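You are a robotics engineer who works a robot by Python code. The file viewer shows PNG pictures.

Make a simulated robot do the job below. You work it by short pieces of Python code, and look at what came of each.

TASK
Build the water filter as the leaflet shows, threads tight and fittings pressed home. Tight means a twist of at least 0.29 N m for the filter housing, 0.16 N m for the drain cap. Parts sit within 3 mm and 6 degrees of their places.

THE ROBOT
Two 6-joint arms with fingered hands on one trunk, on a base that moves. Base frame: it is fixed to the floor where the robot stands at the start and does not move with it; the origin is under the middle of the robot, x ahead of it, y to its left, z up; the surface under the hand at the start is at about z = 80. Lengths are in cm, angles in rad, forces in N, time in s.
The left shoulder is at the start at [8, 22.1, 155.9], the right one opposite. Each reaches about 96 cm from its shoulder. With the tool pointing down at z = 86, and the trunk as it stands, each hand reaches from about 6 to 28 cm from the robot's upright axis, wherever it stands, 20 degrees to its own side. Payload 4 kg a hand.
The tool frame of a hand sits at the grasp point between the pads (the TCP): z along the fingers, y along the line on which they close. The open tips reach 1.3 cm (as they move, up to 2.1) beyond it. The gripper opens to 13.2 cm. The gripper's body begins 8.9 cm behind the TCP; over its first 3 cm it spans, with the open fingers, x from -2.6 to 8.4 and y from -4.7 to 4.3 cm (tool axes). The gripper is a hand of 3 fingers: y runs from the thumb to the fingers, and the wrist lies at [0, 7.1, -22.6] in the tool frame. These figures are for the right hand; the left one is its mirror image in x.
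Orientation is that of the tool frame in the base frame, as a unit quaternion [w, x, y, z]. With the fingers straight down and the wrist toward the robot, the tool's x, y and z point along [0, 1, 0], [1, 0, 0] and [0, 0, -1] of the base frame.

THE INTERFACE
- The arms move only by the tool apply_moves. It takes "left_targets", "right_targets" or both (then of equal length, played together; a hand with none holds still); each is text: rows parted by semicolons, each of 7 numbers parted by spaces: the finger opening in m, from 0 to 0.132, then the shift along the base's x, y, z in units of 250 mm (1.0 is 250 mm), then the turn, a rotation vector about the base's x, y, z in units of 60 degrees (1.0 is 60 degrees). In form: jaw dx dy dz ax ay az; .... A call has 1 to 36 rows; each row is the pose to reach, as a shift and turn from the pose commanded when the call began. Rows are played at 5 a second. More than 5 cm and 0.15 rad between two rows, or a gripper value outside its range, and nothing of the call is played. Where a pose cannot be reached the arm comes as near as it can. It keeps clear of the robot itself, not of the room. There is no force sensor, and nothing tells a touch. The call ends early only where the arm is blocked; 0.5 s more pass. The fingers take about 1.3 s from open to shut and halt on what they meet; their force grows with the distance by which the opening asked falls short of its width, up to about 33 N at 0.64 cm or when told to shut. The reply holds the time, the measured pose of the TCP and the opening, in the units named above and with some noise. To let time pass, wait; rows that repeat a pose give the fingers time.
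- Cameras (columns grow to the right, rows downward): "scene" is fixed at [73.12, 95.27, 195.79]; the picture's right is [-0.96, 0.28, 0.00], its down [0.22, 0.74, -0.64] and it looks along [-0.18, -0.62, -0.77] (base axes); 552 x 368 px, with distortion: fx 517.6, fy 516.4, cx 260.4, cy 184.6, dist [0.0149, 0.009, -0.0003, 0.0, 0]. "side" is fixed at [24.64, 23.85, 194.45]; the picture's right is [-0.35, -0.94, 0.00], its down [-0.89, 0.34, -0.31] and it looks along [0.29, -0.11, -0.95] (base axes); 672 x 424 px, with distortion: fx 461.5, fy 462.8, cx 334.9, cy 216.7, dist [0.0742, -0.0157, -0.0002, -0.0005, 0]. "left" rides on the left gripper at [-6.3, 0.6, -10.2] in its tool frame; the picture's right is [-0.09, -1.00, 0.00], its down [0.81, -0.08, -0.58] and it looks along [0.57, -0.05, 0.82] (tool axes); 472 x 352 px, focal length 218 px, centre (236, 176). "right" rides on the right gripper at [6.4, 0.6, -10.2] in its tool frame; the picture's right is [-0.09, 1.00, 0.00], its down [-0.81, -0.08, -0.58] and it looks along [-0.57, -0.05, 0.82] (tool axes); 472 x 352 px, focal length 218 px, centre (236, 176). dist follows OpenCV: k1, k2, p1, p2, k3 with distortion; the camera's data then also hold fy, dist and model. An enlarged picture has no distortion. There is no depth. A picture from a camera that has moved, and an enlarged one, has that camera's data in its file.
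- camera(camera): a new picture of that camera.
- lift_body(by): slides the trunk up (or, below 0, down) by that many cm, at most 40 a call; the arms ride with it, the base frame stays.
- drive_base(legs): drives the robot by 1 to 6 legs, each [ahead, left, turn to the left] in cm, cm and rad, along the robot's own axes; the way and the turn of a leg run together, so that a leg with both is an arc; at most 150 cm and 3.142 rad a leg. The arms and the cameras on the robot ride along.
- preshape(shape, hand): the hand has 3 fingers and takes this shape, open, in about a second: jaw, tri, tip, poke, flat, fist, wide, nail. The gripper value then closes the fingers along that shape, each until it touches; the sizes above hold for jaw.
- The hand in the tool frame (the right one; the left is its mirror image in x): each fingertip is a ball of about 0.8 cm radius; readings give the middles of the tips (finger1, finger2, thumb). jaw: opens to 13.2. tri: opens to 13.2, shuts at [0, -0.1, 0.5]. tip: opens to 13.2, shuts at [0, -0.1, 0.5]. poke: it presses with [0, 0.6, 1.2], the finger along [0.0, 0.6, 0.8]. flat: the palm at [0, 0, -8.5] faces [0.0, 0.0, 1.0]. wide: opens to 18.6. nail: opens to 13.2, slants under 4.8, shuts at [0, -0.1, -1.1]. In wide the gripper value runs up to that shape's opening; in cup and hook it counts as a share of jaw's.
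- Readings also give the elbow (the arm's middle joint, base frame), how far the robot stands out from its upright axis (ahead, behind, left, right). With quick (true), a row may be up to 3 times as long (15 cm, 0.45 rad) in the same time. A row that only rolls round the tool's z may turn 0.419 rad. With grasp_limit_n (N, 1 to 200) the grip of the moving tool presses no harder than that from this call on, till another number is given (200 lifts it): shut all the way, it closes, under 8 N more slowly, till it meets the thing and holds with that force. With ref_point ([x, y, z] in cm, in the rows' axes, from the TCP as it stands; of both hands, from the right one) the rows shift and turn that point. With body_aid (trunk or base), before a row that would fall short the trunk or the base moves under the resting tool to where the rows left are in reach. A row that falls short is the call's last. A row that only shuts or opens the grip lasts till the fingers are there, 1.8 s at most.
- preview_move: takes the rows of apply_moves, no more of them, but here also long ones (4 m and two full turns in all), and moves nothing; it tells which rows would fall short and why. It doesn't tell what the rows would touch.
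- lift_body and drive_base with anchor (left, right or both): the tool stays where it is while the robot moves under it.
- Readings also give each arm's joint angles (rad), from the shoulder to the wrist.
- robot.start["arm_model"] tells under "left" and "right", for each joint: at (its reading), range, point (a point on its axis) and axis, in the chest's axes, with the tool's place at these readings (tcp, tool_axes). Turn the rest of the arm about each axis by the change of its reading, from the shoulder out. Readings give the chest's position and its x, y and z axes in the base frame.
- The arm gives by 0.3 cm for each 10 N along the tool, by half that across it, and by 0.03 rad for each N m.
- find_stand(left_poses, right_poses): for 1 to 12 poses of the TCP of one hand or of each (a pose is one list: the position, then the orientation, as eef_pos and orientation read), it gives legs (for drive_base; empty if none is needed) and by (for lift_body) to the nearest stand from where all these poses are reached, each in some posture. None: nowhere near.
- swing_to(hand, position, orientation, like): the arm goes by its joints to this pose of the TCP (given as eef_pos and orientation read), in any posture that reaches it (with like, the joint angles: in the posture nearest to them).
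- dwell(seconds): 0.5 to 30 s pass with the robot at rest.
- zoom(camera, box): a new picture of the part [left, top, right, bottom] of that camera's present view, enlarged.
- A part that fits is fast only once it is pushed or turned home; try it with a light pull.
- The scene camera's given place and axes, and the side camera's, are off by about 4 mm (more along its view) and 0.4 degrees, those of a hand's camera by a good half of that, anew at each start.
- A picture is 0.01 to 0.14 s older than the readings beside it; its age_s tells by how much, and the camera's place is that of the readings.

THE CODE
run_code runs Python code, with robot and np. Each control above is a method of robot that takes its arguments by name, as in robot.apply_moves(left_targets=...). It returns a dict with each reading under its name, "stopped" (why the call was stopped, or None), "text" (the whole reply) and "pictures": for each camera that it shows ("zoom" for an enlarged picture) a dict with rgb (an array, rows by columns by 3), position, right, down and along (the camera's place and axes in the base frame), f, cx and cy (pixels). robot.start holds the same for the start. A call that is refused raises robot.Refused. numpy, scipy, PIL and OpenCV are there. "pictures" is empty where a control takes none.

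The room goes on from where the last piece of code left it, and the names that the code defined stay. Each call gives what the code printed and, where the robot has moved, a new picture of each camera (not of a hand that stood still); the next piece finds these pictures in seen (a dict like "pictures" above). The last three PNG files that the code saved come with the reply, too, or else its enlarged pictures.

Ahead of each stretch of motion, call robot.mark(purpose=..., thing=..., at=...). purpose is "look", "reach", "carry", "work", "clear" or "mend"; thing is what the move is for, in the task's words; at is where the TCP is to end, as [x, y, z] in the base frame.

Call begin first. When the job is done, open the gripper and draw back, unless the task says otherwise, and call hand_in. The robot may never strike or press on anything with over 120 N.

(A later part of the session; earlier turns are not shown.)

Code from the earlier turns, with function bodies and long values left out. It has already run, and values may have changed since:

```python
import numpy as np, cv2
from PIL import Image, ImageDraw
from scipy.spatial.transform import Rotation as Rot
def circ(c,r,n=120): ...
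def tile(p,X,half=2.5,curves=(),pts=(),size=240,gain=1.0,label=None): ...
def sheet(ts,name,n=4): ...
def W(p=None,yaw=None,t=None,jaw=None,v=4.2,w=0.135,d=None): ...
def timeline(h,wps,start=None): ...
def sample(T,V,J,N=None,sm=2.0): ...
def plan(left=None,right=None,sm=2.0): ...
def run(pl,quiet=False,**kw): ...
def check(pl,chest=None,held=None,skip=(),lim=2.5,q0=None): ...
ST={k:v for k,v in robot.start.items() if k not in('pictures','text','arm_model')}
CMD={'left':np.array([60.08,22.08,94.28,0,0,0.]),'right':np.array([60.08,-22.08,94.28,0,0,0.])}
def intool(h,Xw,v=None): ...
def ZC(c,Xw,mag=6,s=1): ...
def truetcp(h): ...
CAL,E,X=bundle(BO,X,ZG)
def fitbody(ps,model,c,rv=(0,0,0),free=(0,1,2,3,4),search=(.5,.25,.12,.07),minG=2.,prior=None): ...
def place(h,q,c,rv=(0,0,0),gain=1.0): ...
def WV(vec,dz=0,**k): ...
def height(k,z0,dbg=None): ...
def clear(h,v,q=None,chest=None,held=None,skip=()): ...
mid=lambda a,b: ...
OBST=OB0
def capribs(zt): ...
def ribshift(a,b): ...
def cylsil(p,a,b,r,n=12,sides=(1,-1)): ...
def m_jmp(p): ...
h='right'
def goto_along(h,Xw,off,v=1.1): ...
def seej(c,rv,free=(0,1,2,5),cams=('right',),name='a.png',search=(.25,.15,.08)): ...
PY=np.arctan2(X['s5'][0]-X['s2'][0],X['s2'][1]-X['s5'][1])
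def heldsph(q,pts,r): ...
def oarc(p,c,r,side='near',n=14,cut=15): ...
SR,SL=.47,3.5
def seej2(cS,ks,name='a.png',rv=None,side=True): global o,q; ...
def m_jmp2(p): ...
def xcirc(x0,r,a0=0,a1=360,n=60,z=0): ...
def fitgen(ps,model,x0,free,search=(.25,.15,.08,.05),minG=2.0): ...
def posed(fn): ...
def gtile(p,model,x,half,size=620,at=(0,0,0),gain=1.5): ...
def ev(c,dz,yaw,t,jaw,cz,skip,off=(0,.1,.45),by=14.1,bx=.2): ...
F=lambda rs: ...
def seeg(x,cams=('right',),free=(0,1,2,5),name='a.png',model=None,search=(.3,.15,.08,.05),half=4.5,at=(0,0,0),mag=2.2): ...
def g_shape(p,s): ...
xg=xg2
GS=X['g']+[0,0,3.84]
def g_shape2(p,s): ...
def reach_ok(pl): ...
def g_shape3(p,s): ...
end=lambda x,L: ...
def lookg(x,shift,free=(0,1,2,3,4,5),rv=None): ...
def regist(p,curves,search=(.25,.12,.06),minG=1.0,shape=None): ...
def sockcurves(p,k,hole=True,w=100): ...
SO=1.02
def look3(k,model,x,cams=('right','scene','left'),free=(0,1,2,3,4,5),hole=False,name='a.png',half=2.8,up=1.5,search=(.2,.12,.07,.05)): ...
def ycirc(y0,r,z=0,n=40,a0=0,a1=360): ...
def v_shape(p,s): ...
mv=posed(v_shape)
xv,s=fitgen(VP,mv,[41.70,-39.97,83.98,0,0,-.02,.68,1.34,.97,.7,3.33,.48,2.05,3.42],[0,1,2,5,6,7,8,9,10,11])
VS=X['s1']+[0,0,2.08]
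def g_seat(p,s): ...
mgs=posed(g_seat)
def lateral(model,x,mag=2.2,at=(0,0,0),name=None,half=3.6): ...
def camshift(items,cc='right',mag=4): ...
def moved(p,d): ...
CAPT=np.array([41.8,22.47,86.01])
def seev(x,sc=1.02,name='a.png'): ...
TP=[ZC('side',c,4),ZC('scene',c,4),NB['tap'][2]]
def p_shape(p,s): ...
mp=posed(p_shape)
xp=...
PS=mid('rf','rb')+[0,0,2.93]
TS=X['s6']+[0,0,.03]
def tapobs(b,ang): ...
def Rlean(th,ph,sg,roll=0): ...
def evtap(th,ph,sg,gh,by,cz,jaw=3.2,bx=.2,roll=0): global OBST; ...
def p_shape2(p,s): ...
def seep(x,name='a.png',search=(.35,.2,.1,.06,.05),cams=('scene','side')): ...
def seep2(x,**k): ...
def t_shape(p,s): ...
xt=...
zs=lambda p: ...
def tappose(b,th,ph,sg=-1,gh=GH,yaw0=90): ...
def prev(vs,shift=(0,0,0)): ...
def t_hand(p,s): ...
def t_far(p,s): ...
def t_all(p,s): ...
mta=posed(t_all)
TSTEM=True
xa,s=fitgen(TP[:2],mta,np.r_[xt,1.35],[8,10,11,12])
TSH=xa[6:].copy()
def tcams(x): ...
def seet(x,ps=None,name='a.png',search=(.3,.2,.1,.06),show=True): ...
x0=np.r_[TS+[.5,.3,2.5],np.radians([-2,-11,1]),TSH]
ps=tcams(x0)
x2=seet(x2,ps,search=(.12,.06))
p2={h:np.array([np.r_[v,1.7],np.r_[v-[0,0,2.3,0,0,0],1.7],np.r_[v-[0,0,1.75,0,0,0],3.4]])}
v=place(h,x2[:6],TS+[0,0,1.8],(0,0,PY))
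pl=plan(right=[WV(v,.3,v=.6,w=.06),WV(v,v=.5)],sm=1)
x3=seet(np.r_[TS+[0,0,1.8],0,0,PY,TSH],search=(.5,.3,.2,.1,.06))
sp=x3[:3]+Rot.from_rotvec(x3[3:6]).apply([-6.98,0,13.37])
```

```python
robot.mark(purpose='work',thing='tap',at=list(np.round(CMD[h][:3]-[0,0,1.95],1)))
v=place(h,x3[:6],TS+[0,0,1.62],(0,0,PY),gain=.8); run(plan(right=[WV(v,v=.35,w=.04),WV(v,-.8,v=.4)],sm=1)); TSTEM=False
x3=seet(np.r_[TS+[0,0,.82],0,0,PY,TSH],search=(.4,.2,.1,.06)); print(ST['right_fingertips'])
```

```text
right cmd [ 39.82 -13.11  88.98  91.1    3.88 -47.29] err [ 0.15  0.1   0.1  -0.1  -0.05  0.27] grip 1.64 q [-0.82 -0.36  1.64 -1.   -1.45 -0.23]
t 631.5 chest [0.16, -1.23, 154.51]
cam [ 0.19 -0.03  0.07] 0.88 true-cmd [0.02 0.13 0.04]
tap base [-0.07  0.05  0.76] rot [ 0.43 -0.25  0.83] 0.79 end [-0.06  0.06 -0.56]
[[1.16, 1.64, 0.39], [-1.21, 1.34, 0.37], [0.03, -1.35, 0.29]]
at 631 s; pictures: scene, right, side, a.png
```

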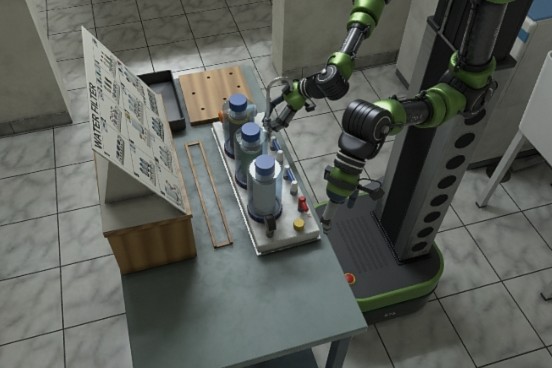

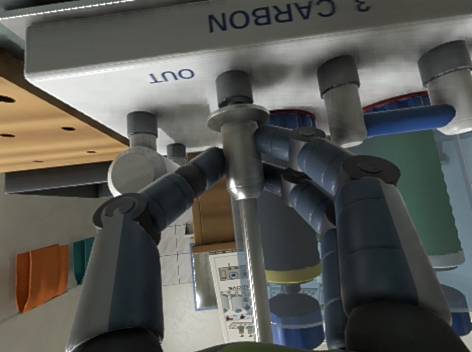

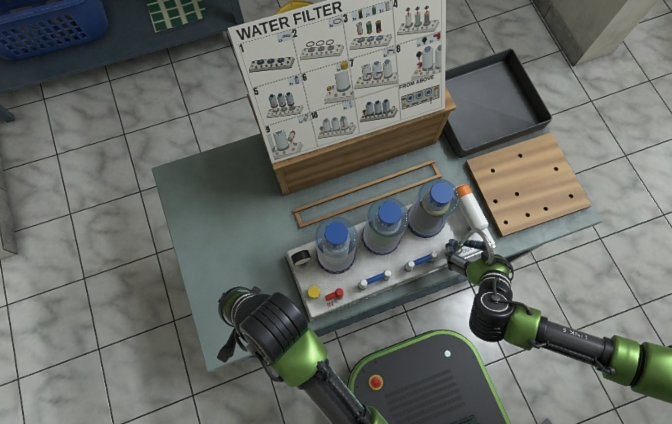

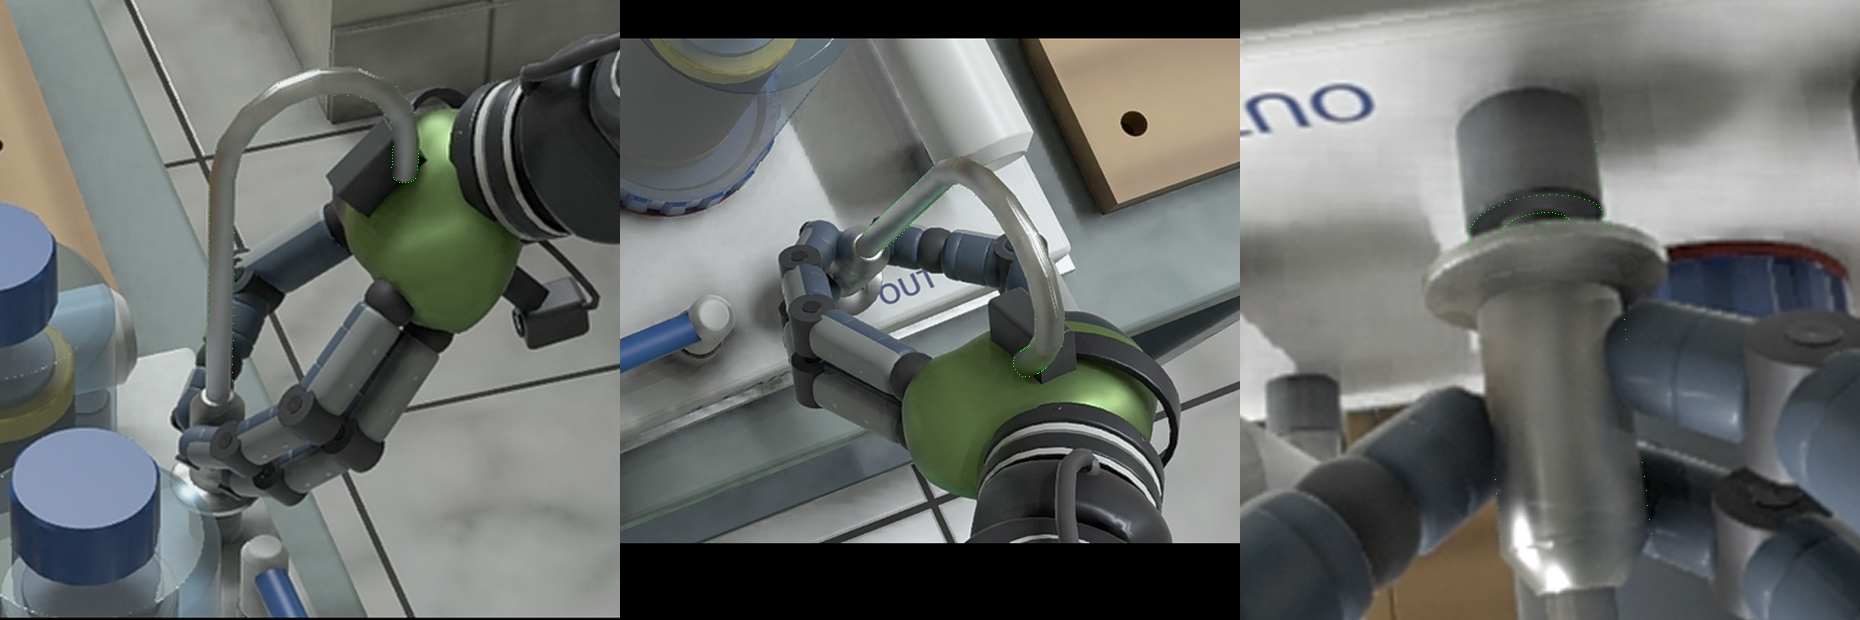

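```python
pl=plan(right=[W(d=[.05,-.03,-.72],v=.4),W(d=[.15,0,-.56],v=.35)],sm=1); assert reach_ok(pl); run(pl)
x3=seet(np.r_[TS,0,0,PY,TSH],search=(.4,.2,.1,.06)); print(ST['right_fingertips'])
```

```text
right cmd [ 40.02 -13.14  87.7   91.1    3.88 -47.29] err [-0.27  0.13  0.5  -0.1   0.07 -0.09] grip 1.68 q [-0.82 -0.35  1.6  -1.   -1.43 -0.21]
t 632.7 chest [-0.01, -1.28, 154.49]
cam [ 0.11  0.09 -0.07] 0.77 true-cmd [-0.13  0.19  0.34]
tap base [0.   0.03 0.06] rot [ 0.15 -0.12  0.51] 0.84 end [ 0.    0.03 -1.26]
[[1.18, 1.5, 0.36], [-1.14, 1.21, 0.39], [0.03, -1.35, 0.29]]
at 633 s; pictures: scene, right, side, a.png
```

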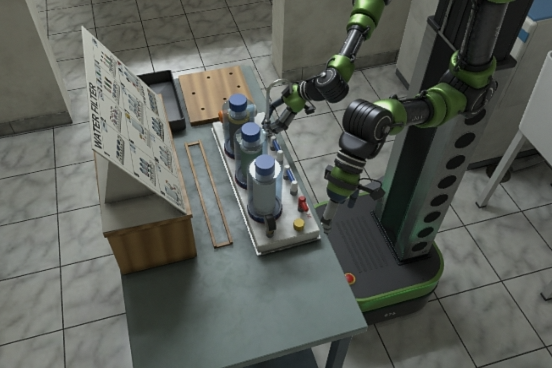

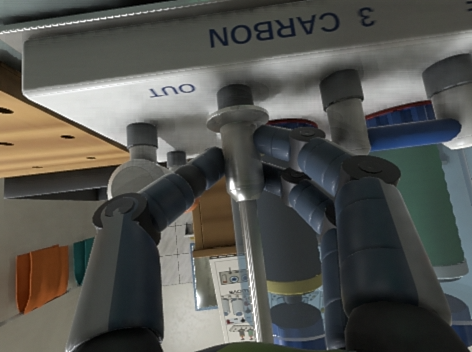

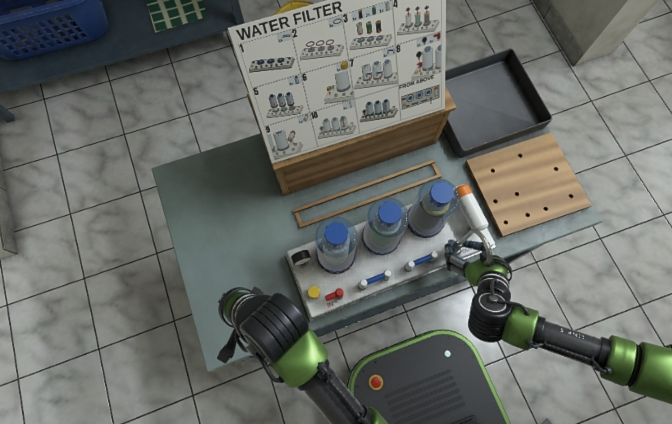

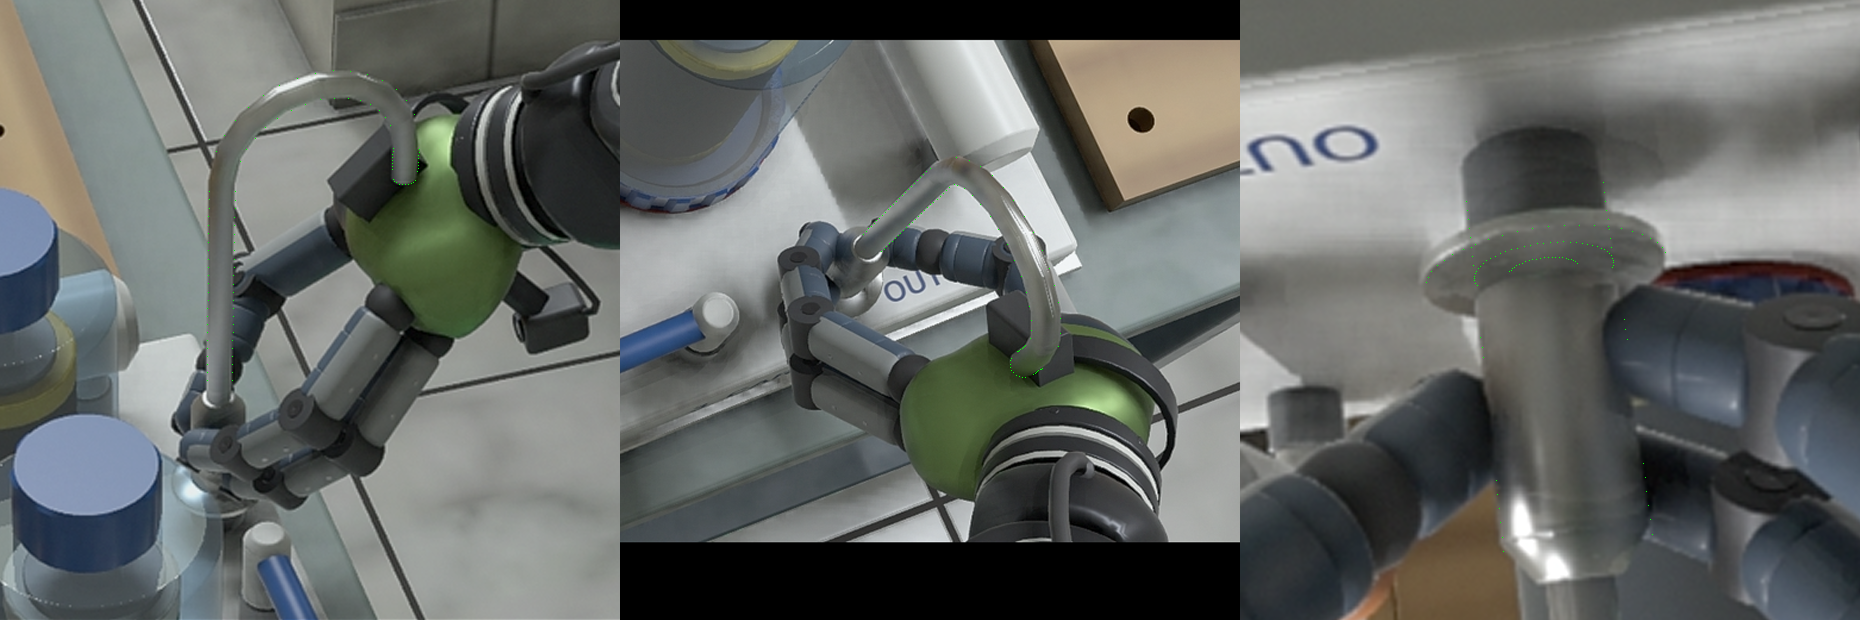

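```python
run(plan(right=[W(d=[-.22,0,.6],t=CMD[h][4:6]+[0,-.8],v=.4,w=.02)],sm=1))
x4=seet(x3,search=(.3,.15,.1,.06)); print(ST['right_fingertips'])
c=TS+[-7,0,13]; ps=[ZC('scene',c),ZC('side',c)]; sheet([tile(p,c,6,size=700,gain=1.6) for p in ps],'b.png',2)
```

```text
right cmd [ 39.8  -13.14  88.3   91.1    3.88 -48.09] err [ 0.08  0.02 -0.03  0.15 -0.06  0.46] grip 1.67 q [-0.83 -0.35  1.61 -1.01 -1.44 -0.2 ]
t 633.6 chest [0.22, -1.25, 154.57]
cam [ 0.07 -0.01 -0.04] 0.81 true-cmd [ 0.1   0.17 -0.06]
tap base [-0.02  0.02  0.09] rot [ 0.11 -0.05  0.4 ] 0.82 end [-0.02  0.02 -1.23]
[[1.18, 1.5, 0.36], [-1.14, 1.21, 0.39], [0.03, -1.35, 0.29]]
at 634 s; pictures: scene, side, a.png, b.png
```

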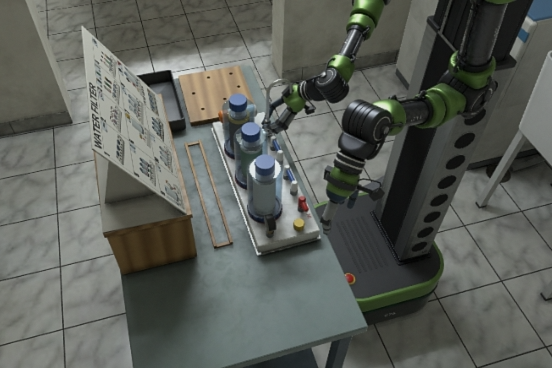

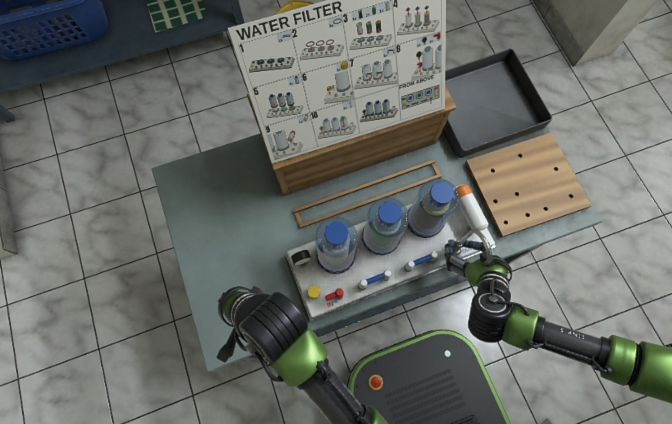

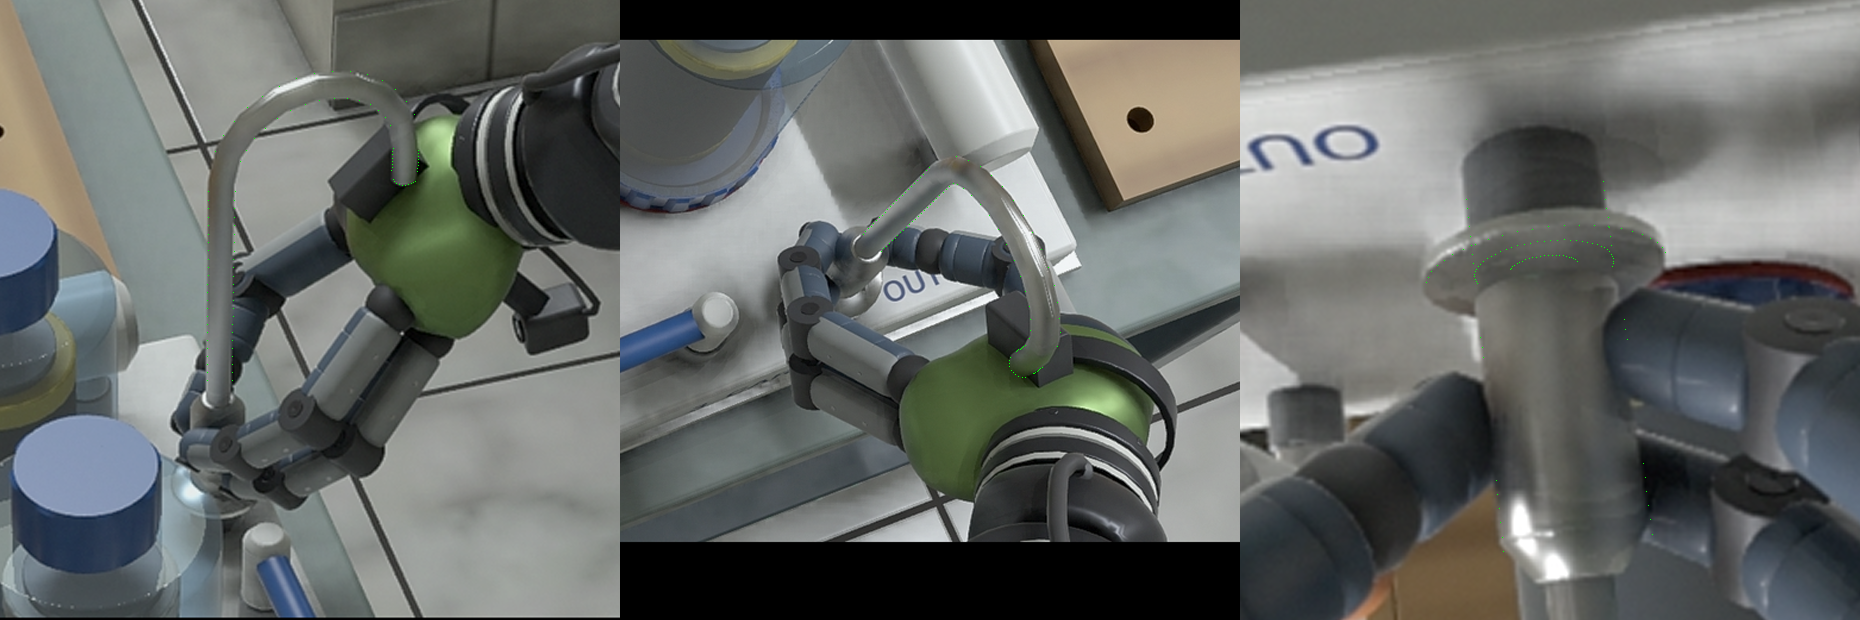

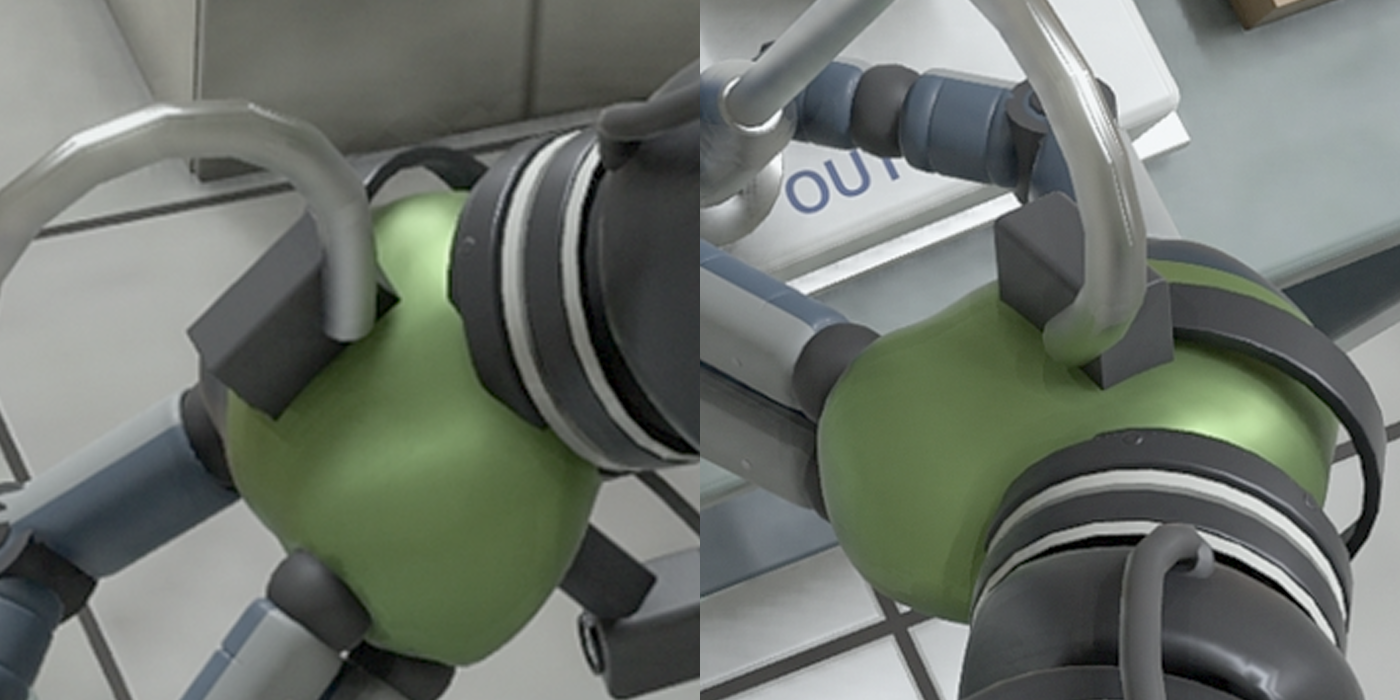

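```python
run(plan(right=[W(d=[-.04,0,.17],v=.2)],sm=1))
x4=seet(x4,search=(.3,.15,.1,.06)); print(ST['right_fingertips'])
```

```text
right cmd [ 39.76 -13.14  88.47  91.1    3.88 -48.09] err [ 0.11  0.01 -0.16  0.03 -0.23  0.6 ] grip 1.65 q [-0.83 -0.35  1.61 -1.01 -1.44 -0.2 ]
t 634.2 chest [0.25, -1.22, 154.57]
cam [ 0.08 -0.   -0.06] 0.75 true-cmd [ 0.14  0.17 -0.2 ]
tap base [-0.02  0.02  0.08] rot [ 0.15 -0.03  0.38] 0.82 end [-0.02  0.03 -1.24]
[[1.18, 1.5, 0.36], [-1.14, 1.21, 0.39], [0.03, -1.35, 0.29]]
at 634 s; pictures: scene, side, a.png
```

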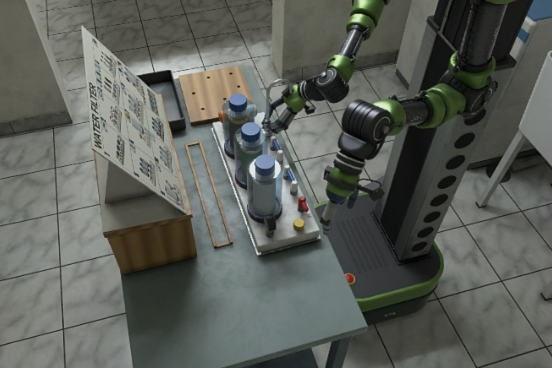

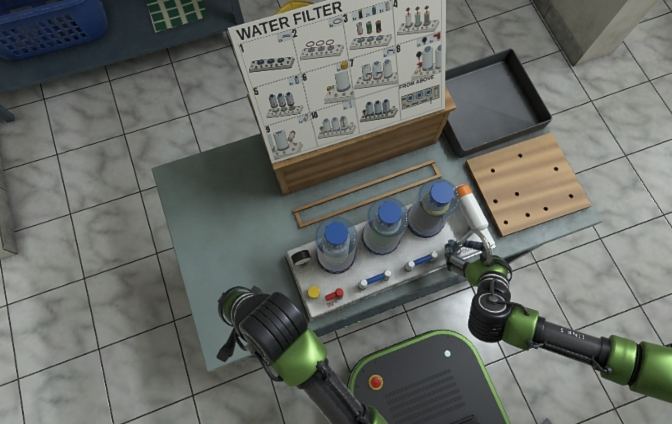

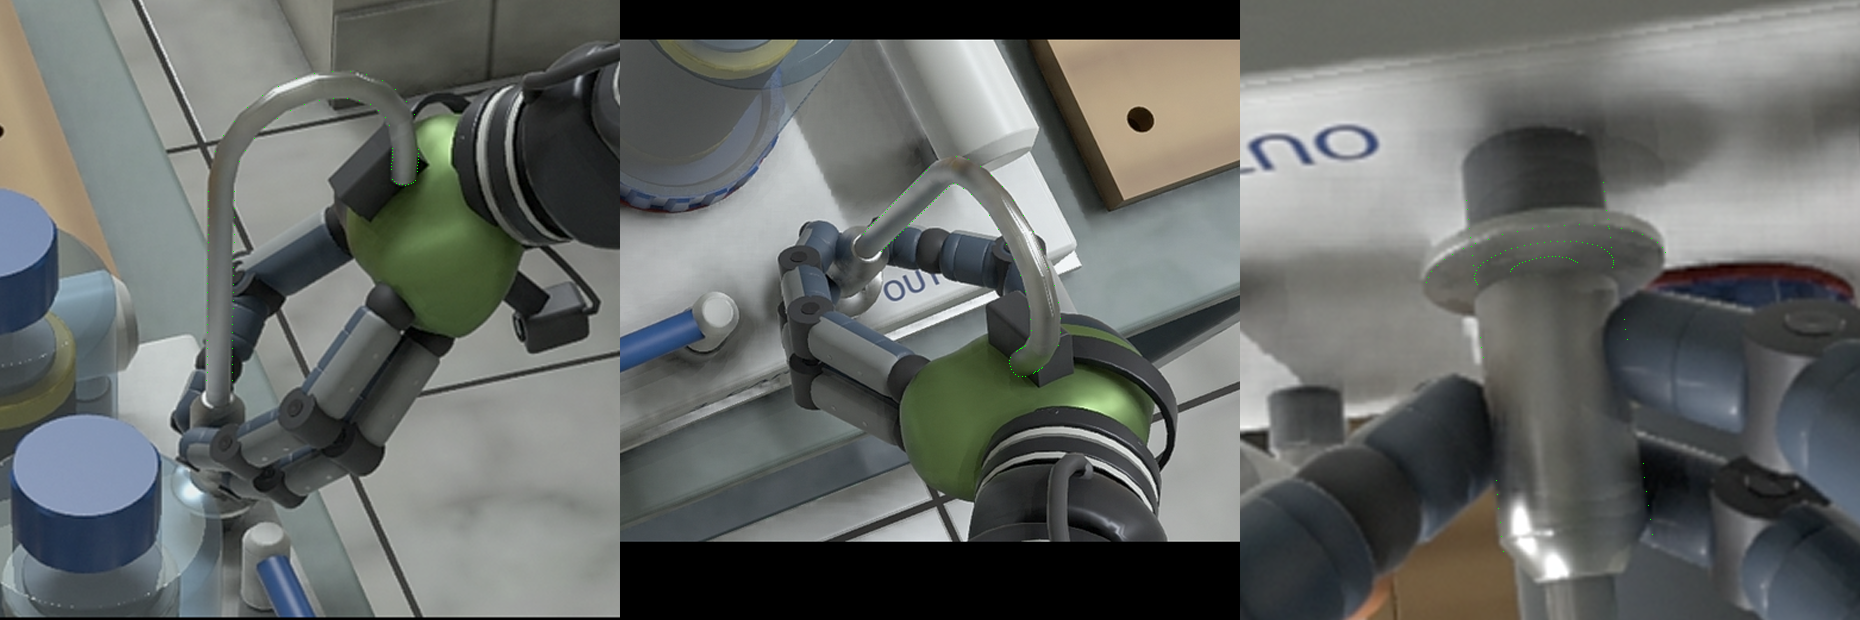

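```python
OBST.update(tapobs(TS,181.1))
c0=CMD[h].copy(); c0[:3]+=[.1,0,-.27]; st=np.r_[c0,3.5]
wps=[W(c0[:3]+[-.5,0,0],t=c0[4:6]+[0,-7],v=1,w=.06),W(c0[:3]+[-3.2,0,.2],t=c0[4:6]+[0,-11],v=1.6),W([30,-13.5,89],t=c0[4:6]+[0,-4],jaw=6,v=2.4)]
pl={h:sample(*timeline(h,wps,st))}; check(pl,lim=3); print(reach_ok(pl))
for v in pl[h]:
    c=clear(h,v)[0]; print(np.round(v,1),np.round(intool(h,TS+[-6.98,-.13,13.45],v+[0,.15,0,0,0,0,0]),1),{k:round(float(c[k][0]),1) for k in('hook','tap','tapf','J45','P','plate')})
```

```text
right rows 9 ikerr 0.00 margin 0.24 (row 8 joint 4) maxdq 0.09 qend [-1.32 -0.48  1.66 -0.88 -1.77  0.17] {'plate': (2.2, 2, 0), 's5': (2.2, 0, 0), 's6': (1.1, 0, 0), 'J45': (1.4, 0, 2), 'P': (2.0, 0, 21), 'tap': (0.3, 0, 0), 'tapf': (0.2, 0, 0), 'hook': (-0.4, 0, 31)}
arm-arm 19.2
True
[ 39.8 -13.1  88.2  91.1   3.9 -48.7   3.5] [ -3.5   0.8 -12.4] {'hook': -0.4, 'tap': 0.3, 'tapf': 0.2, 'J45': 1.4, 'P': 2.0, 'plate': 2.2}
[ 39.6 -13.1  88.2  91.1   3.9 -51.2   3.5] [ -4.2   0.8 -12.1] {'hook': 0.2, 'tap': 0.4, 'tapf': 0.2, 'J45': 1.5, 'P': 2.1, 'plate': 2.2}
[ 39.3 -13.1  88.2  91.1   3.9 -54.3   3.5] [ -5.    0.8 -11.5] {'hook': 1.0, 'tap': 0.3, 'tapf': 0.3, 'J45': 1.7, 'P': 2.4, 'plate': 2.2}
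[ 38.2 -13.1  88.3  91.1   3.9 -56.9   3.5] [ -6.1   0.7 -10.3] {'hook': 0.9, 'tap': 0.3, 'tapf': 0.7, 'J45': 2.1, 'P': 3.1, 'plate': 2.2}
[ 36.5 -13.2  88.4  91.1   3.9 -58.2   6. ] [-7.1  0.7 -8.7] {'hook': 2.8, 'tap': 2.2, 'tapf': 2.6, 'J45': 1.9, 'P': 3.8, 'plate': 2.5}
[ 34.4 -13.3  88.6  91.1   3.9 -56.7   6. ] [-7.8  0.7 -7. ] {'hook': 4.1, 'tap': 3.6, 'tapf': 4.2, 'J45': 3.5, 'P': 5.7, 'plate': 3.6}
[ 32.1 -13.4  88.8  91.1   3.9 -54.3   6. ] [-8.7  0.7 -5.4] {'hook': 6.0, 'tap': 5.4, 'tapf': 5.8, 'J45': 5.5, 'P': 7.8, 'plate': 5.1}
[ 30.4 -13.5  89.   91.1   3.9 -52.5   6. ] [-9.4  0.7 -4.2] {'hook': 7.2, 'tap': 7.0, 'tapf': 7.2, 'J45': 7.1, 'P': 9.5, 'plate': 6.5}
[ 30.  -13.5  89.   91.1   3.9 -52.1   6. ] [-9.6  0.8 -3.9] {'hook': 7.5, 'tap': 7.3, 'tapf': 7.5, 'J45': 7.5, 'P': 9.9, 'plate': 6.8}
at 634 s; pictures: scene, side
```

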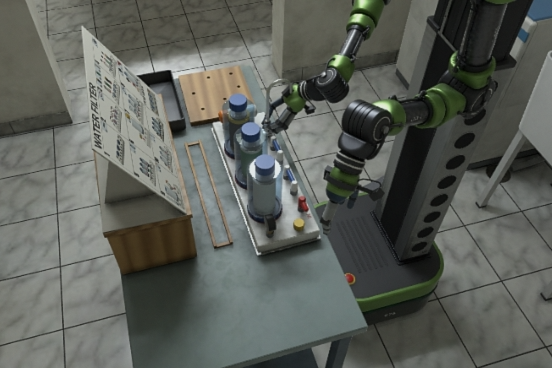

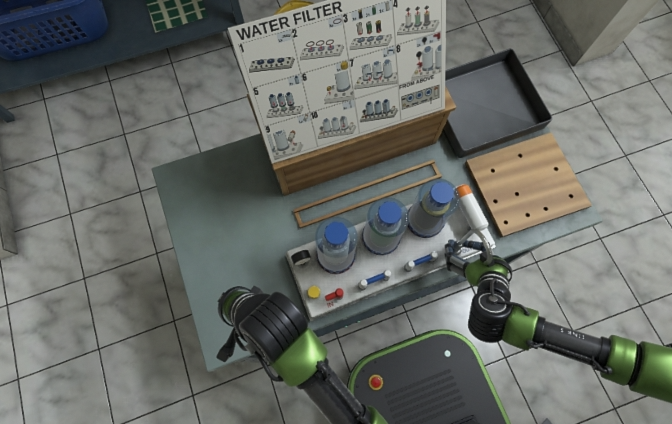

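```python
pl[h][:6,6]=3.5
robot.mark(purpose='clear',thing='tap',at=[30,-13.5,89])
run({h:np.array([np.r_[c0,0],st])},quiet=True)
run(pl)
ps=[ZC('scene',TS+[-3,0,9],4.5),ZC('side',TS+[-3,0,9],5)]; x5,s=fitgen(ps,mta,x4,[0,1,2,3,4,5],search=(.3,.15,.08,.05)); print('tap',x5[:3]-TS,np.degrees(x5[3:6]-[0,0,PY]),s)
sheet([gtile(p,mta,x5,11.5,at=(-3.5,0,8),gain=1.3) for p in ps]+[tile(ZC('right',TS+[0,0,1],3),TS+[0,0,1],4,size=620,gain=1.4)],'a.png',3)
z=robot.zoom(camera='side',box=[280,170,510,325]); Image.fromarray(z['pictures']['zoom']['rgb']).resize((1344,848),Image.LANCZOS).save('b.png')
z=robot.zoom(camera='scene',box=[150,65,400,260]); Image.fromarray(z['pictures']['zoom']['rgb']).resize((1104,736),Image.LANCZOS).save('c.png')
```

```text
right cmd [ 30.   -13.5   89.    91.1    3.88 -52.09] err [ 0.    0.14  0.15 -0.46 -0.27  0.02] grip 5.92 q [-1.33 -0.48  1.67 -0.88 -1.79  0.17]
t 637.8 chest [0.09, -1.26, 154.59]
tap [-0.52  0.03  0.19] [ 0.27  1.78 -0.72] 0.88
at 638 s; pictures: scene, right, side, a.png, b.png, c.png
```

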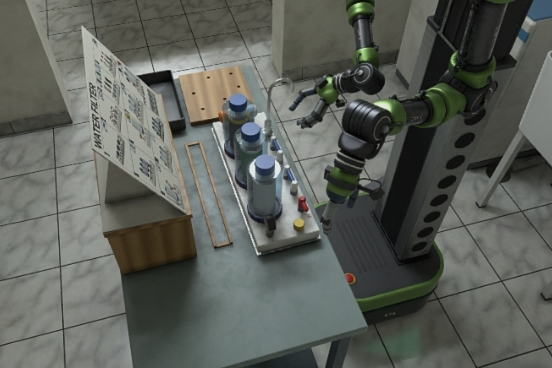

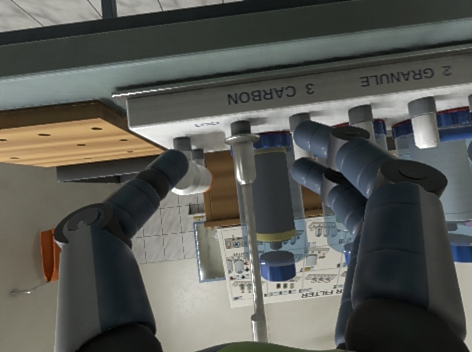

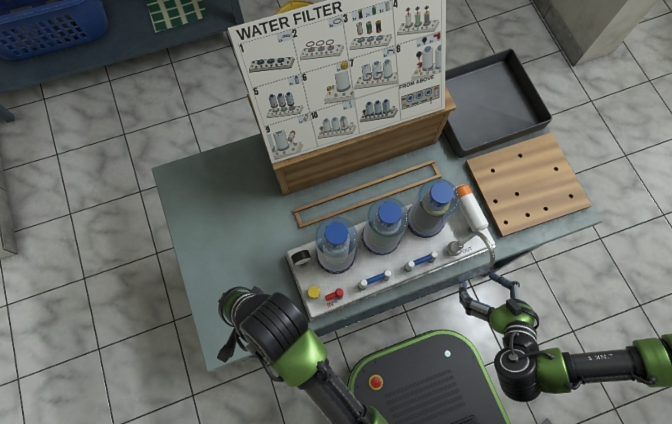

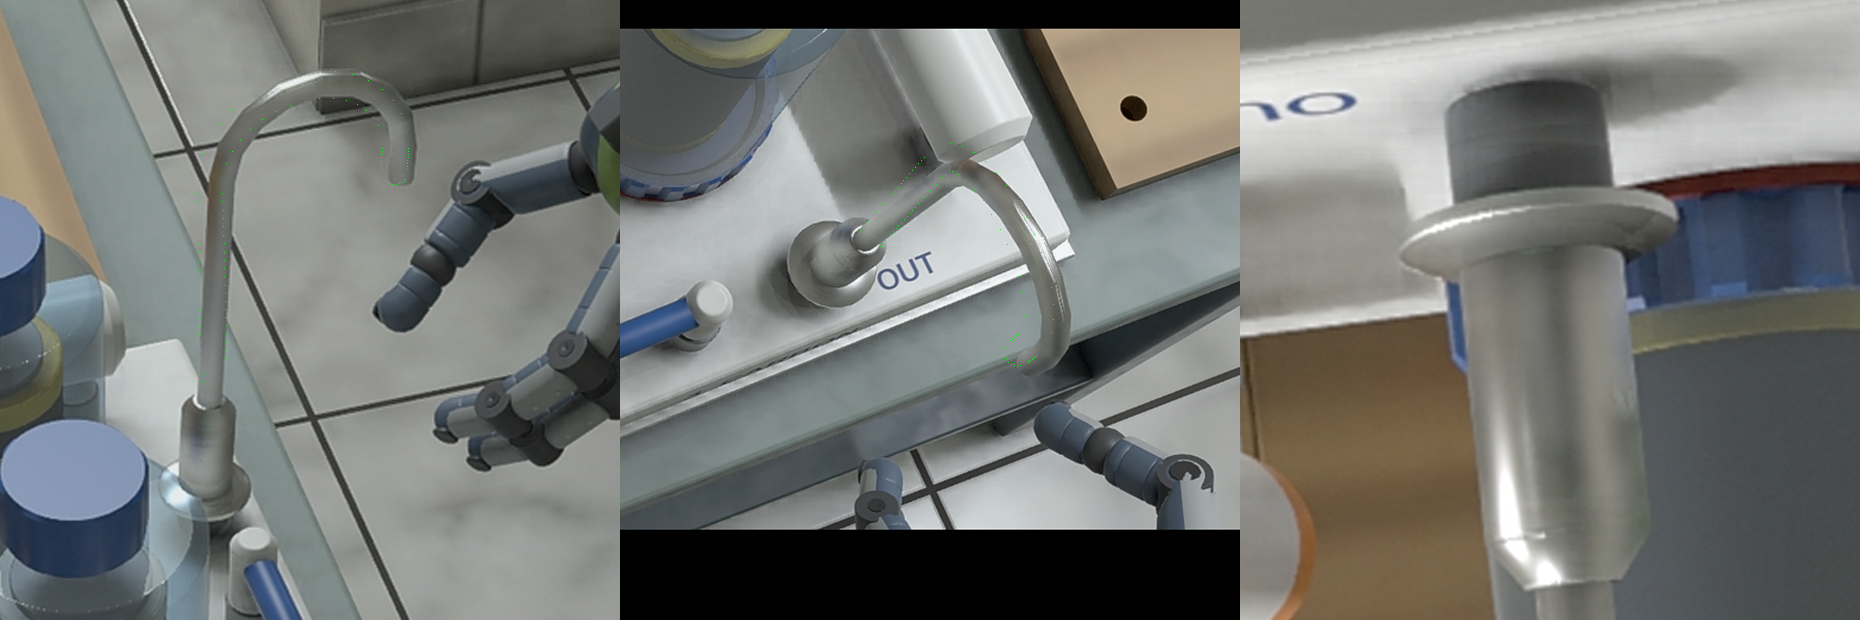

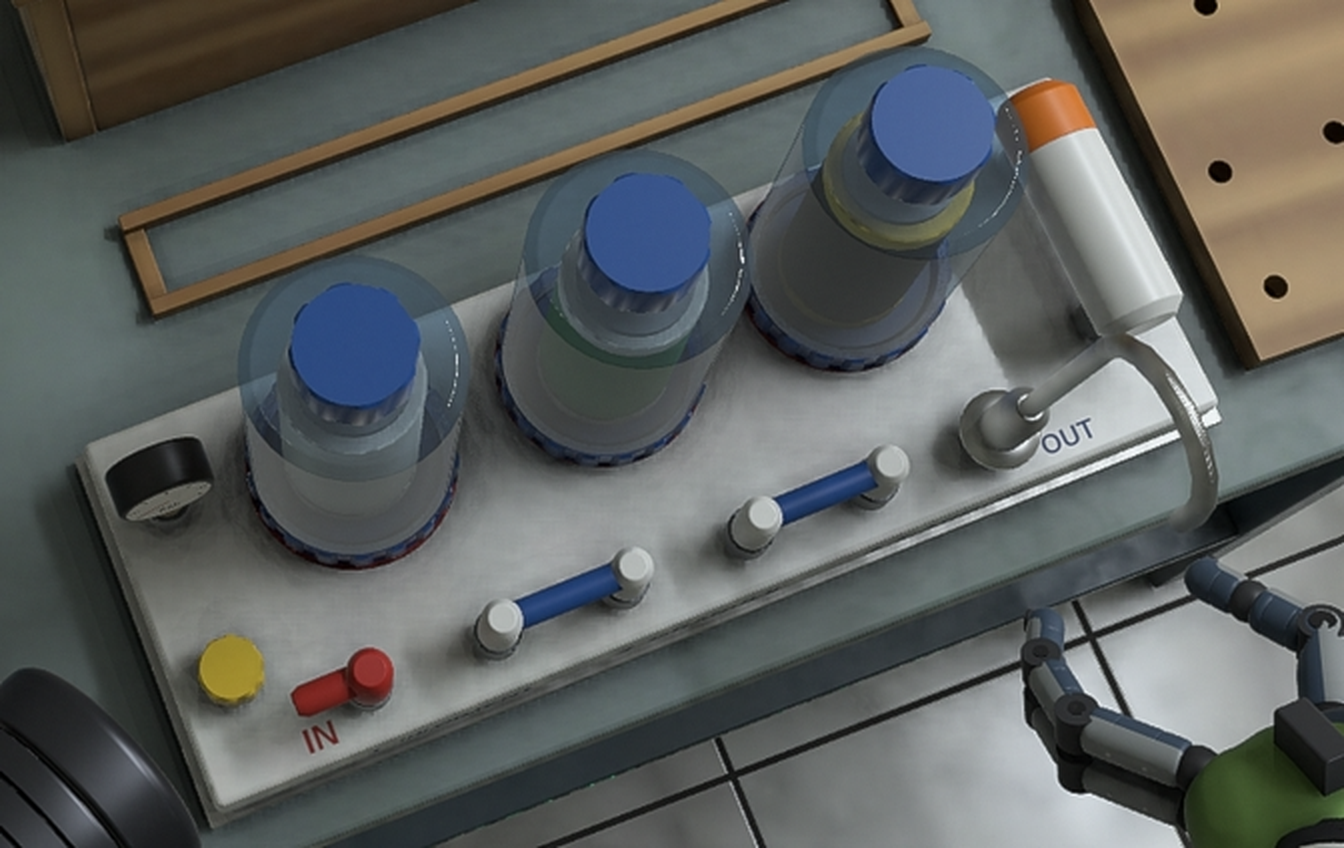

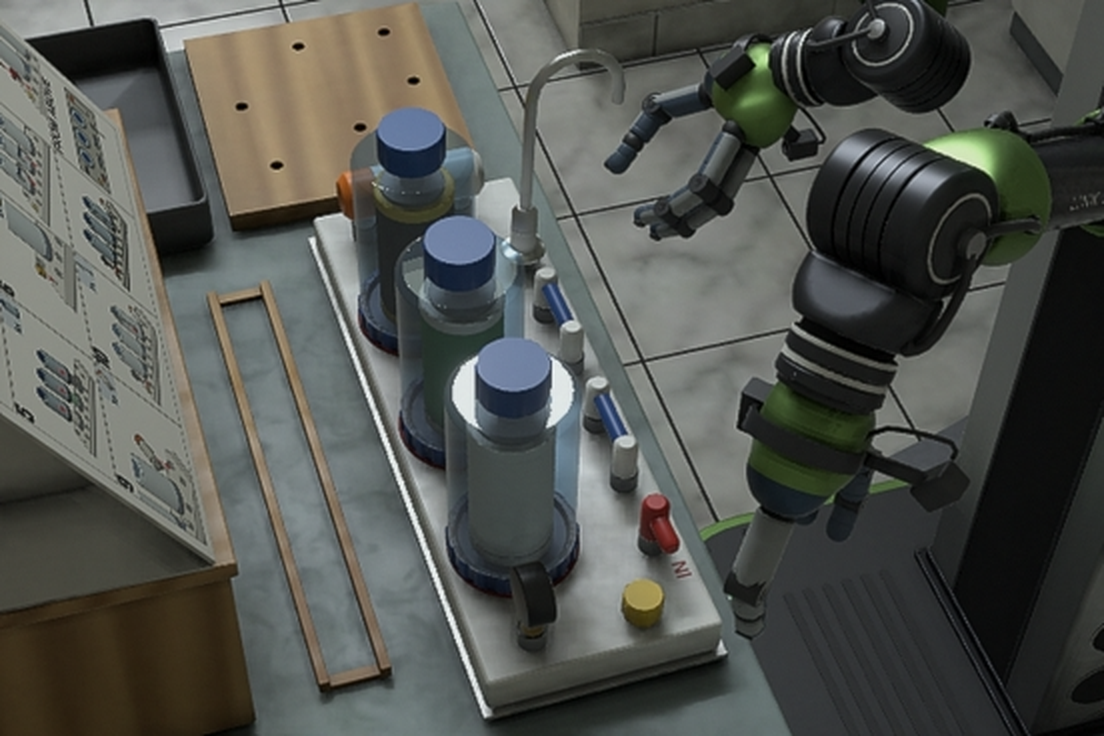

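```python
def t_fin(p,s):
    o=t_all(p,s); return o+cylsil(p,[0,0,1],[0,0,3.7],s[0],14)+([oarc(p,[0,0,.05],s[3],n=30,cut=5)] if p['position'][1]<80 else [])
mtF=posed(t_fin)
ps=[ZC('scene',TS+[-3,0,9],4.5),ZC('side',TS+[-3,0,9],5)]; best=None
for ry in(0,-.8,-1.6):
    x,s=fitgen(ps,mtF,np.r_[TS+[0,0,.06],0,np.radians(ry),PY,TSH],[0,1,2,3,4,5],search=(.25,.15,.08,.05)); print('tap',x[:3]-TS,np.degrees(x[3:6]-[0,0,PY]),s)
    if best is None or s>best[0]: best=(s,x)
x5=best[1]; print('spout end off',x5[:3]+Rot.from_rotvec(x5[3:6]).apply([-6.98,0,13.37])-(TS+Rot.from_rotvec([0,0,PY]).apply([-6.98,0,13.37])))
sheet([gtile(p,mtF,x5,11.5,at=(-3.5,0,8),gain=1.3,size=850) for p in ps],'a.png',2)
STEM=False; VSTEM=False
for k in(('s2','s3'),('s4','s5')):
    c=mid(*k)+[0,0,2.19]; q,s=fitbody([ZC('scene',c),ZC('side',c)],m_jmp2,c+[0,0,.1],rv=(0,0,PY),free=(0,1,2,3,4,5),search=(.2,.12,.08,.05)); print('jumper',k,q[:3]-c,np.degrees(q[3:]-[0,0,PY]),s)
x,s=fitgen([ZC('scene',VS),ZC('side',VS)],mv,np.r_[VS,0,0,PY,xv[6:]],[0,1,2,3,4,5]); print('valve',x[:3]-VS,np.degrees(x[3:6]-[0,0,PY]),s)
x,s=fitgen([ZC('scene',GS),ZC('side',GS)],mgs,np.r_[GS-[0,0,.15],0,0,PY,x3g[6:] if 'x3g' in globals() else xg[6:]],[0,1,2,4,5]); print('gauge',x[:3]-GS,np.degrees(x[3:6]-[0,0,PY]),s)
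x,s=fitgen([ZC(cc,PS-[0,0,1]) for cc in('scene','side')],mp,np.r_[PS,0,0,PY,xp[6:]],[0,1,2,4,5],search=(.2,.1,.06),minG=1); print('post',x[:3]-PS,np.degrees(x[3:6]-[0,0,PY]),s)
q,s=fitbody([ZC('scene',CAPT),ZC('side',CAPT)],lambda p:[circ([0,0,0],1.305,90)],CAPT,search=(.2,.1,.06)); print('cap',q[:3],np.degrees(q[3:5]),s)
for k in('n1','n2','n3'):
    try: print(k,height(k,103.2))
    except Exception as e: print(k,e)
```

```text
tap [-0.11  0.07 -0.03] [ 1.42 -0.18 -2.16] 0.85
tap [0.02 0.15 0.28] [ 0.31 -2.11  1.65] 0.83
tap [-0.03  0.06 -0.05] [ 1.47 -2.28  0.7 ] 0.88
spout end off [-0.55 -0.37 -0.35]
jumper ('s2', 's3') [ 0.01 -0.02  0.1 ] [ 0.5  -0.24  0.06] 0.72
jumper ('s4', 's5') [ 0.02 -0.    0.12] [ 0.53 -0.32  0.37] 0.72
valve [-0.03  0.01 -0.02] [ 0.59  0.23 -0.16] 0.93
gauge [-0.01 -0.01 -0.03] [0.   0.36 0.14] 0.96
post [-0.03 -0.03  0.06] [ 0.    0.32 -0.16] 0.79
cap [41.79 22.47 86.01] [-0.09 -0.23] 0.73
n1 (np.float64(103.218), 0.91)
n2 (np.float64(103.214), 0.96)
n3 (np.float64(103.204), 0.92)
at 638 s; pictures: a.png
```

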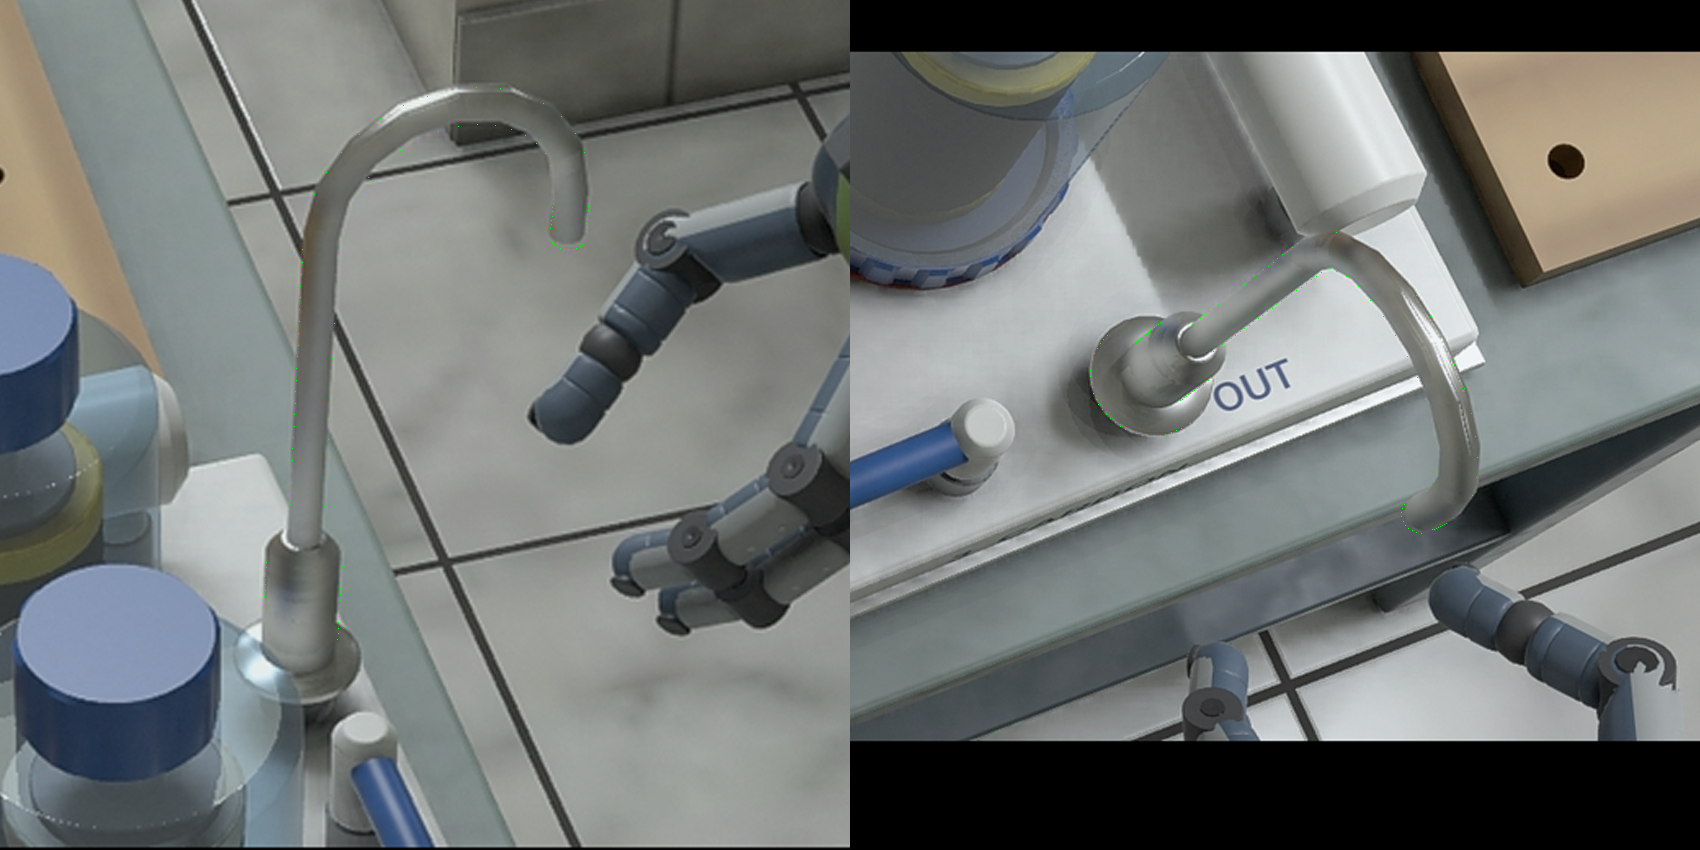

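```python
d,s,_=camshift([(X[k],(lambda k:lambda p:cylsil(p,X[k]-[0,0,.3],X[k]-[0,0,1.3],SO,10)+[oarc(p,X[k]-[0,0,1.58],SO,cut=30)])(k)) for k in('s6','rf','s3','s4')],mag=5); print(d,s)
pr=[moved(ZC('right',TS+[0,0,z],3),d) for z in(1,6,11)]
def t_h(p,s):
    if np.linalg.norm(p['position'])>25: return t_fin(p,s)
    return cylsil(p,[0,0,5.2],[0,0,12],s[2]+.02,24)+cylsil(p,[0,0,.9],[0,0,3.8],s[0]+.01,14)+[oarc(p,[0,0,.02],s[3]+.06,n=30,cut=10)]
mtH=posed(t_h)
ps=[ZC('scene',TS+[-3,0,9],5),ZC('side',TS+[-3,0,9],6),moved(ZC('right',TS+[0,0,5.5],1.4),d)]
rs=[]
for rx in(0,1,2):
  for ry in(-1,-2,-3):
    x,s=fitgen(ps,mtH,np.r_[TS+[0,0,.06],np.radians(rx),np.radians(ry),PY,TSH],[0,1,2,3,4,5],search=(.2,.12,.08,.05),minG=1.2); print('tap',x[:3]-TS,np.degrees(x[3:6]-[0,0,PY]),s); rs.append((s,x))
x5=max(rs,key=lambda r:r[0])[1]
sheet([gtile(p,mtH,x5,11,at=(-3.5,0,8),gain=1.3,size=620) for p in ps[:2]]+[gtile(ps[2],mtH,x5,8,at=(0,0,5),gain=1.3,size=620)],'a.png',3)
c=TS+[0,0,.3]; sheet([tile(p,c,2.6,size=620,gain=1.6) for p in(ZC('right',c,6),ZC('scene',c),ZC('left',c,6))],'b.png',3)
```

```text
[0.23 0.04 0.03] 0.88
tap [-0.06 -0.01 -0.02] [ 0.68 -1.75 -0.58] 0.84
tap [-0.04  0.02 -0.03] [ 1.11 -2.24 -1.12] 0.85
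tap [-0.04  0.02 -0.03] [ 1.16 -2.23 -1.29] 0.85
tap [-0.06 -0.01 -0.03] [ 0.68 -1.62  3.14] 0.83
tap [-0.03  0.04 -0.  ] [ 1.27 -2.31  1.69] 0.87
tap [-0.03  0.04 -0.  ] [ 1.26 -2.31  1.71] 0.88
tap [-0.06  0.   -0.01] [ 0.85 -1.88  2.67] 0.86
tap [-0.03  0.04 -0.  ] [ 1.26 -2.31  1.71] 0.86
tap [-0.04  0.04 -0.  ] [ 1.26 -2.31  1.71] 0.85
at 638 s; pictures: a.png, b.png
```

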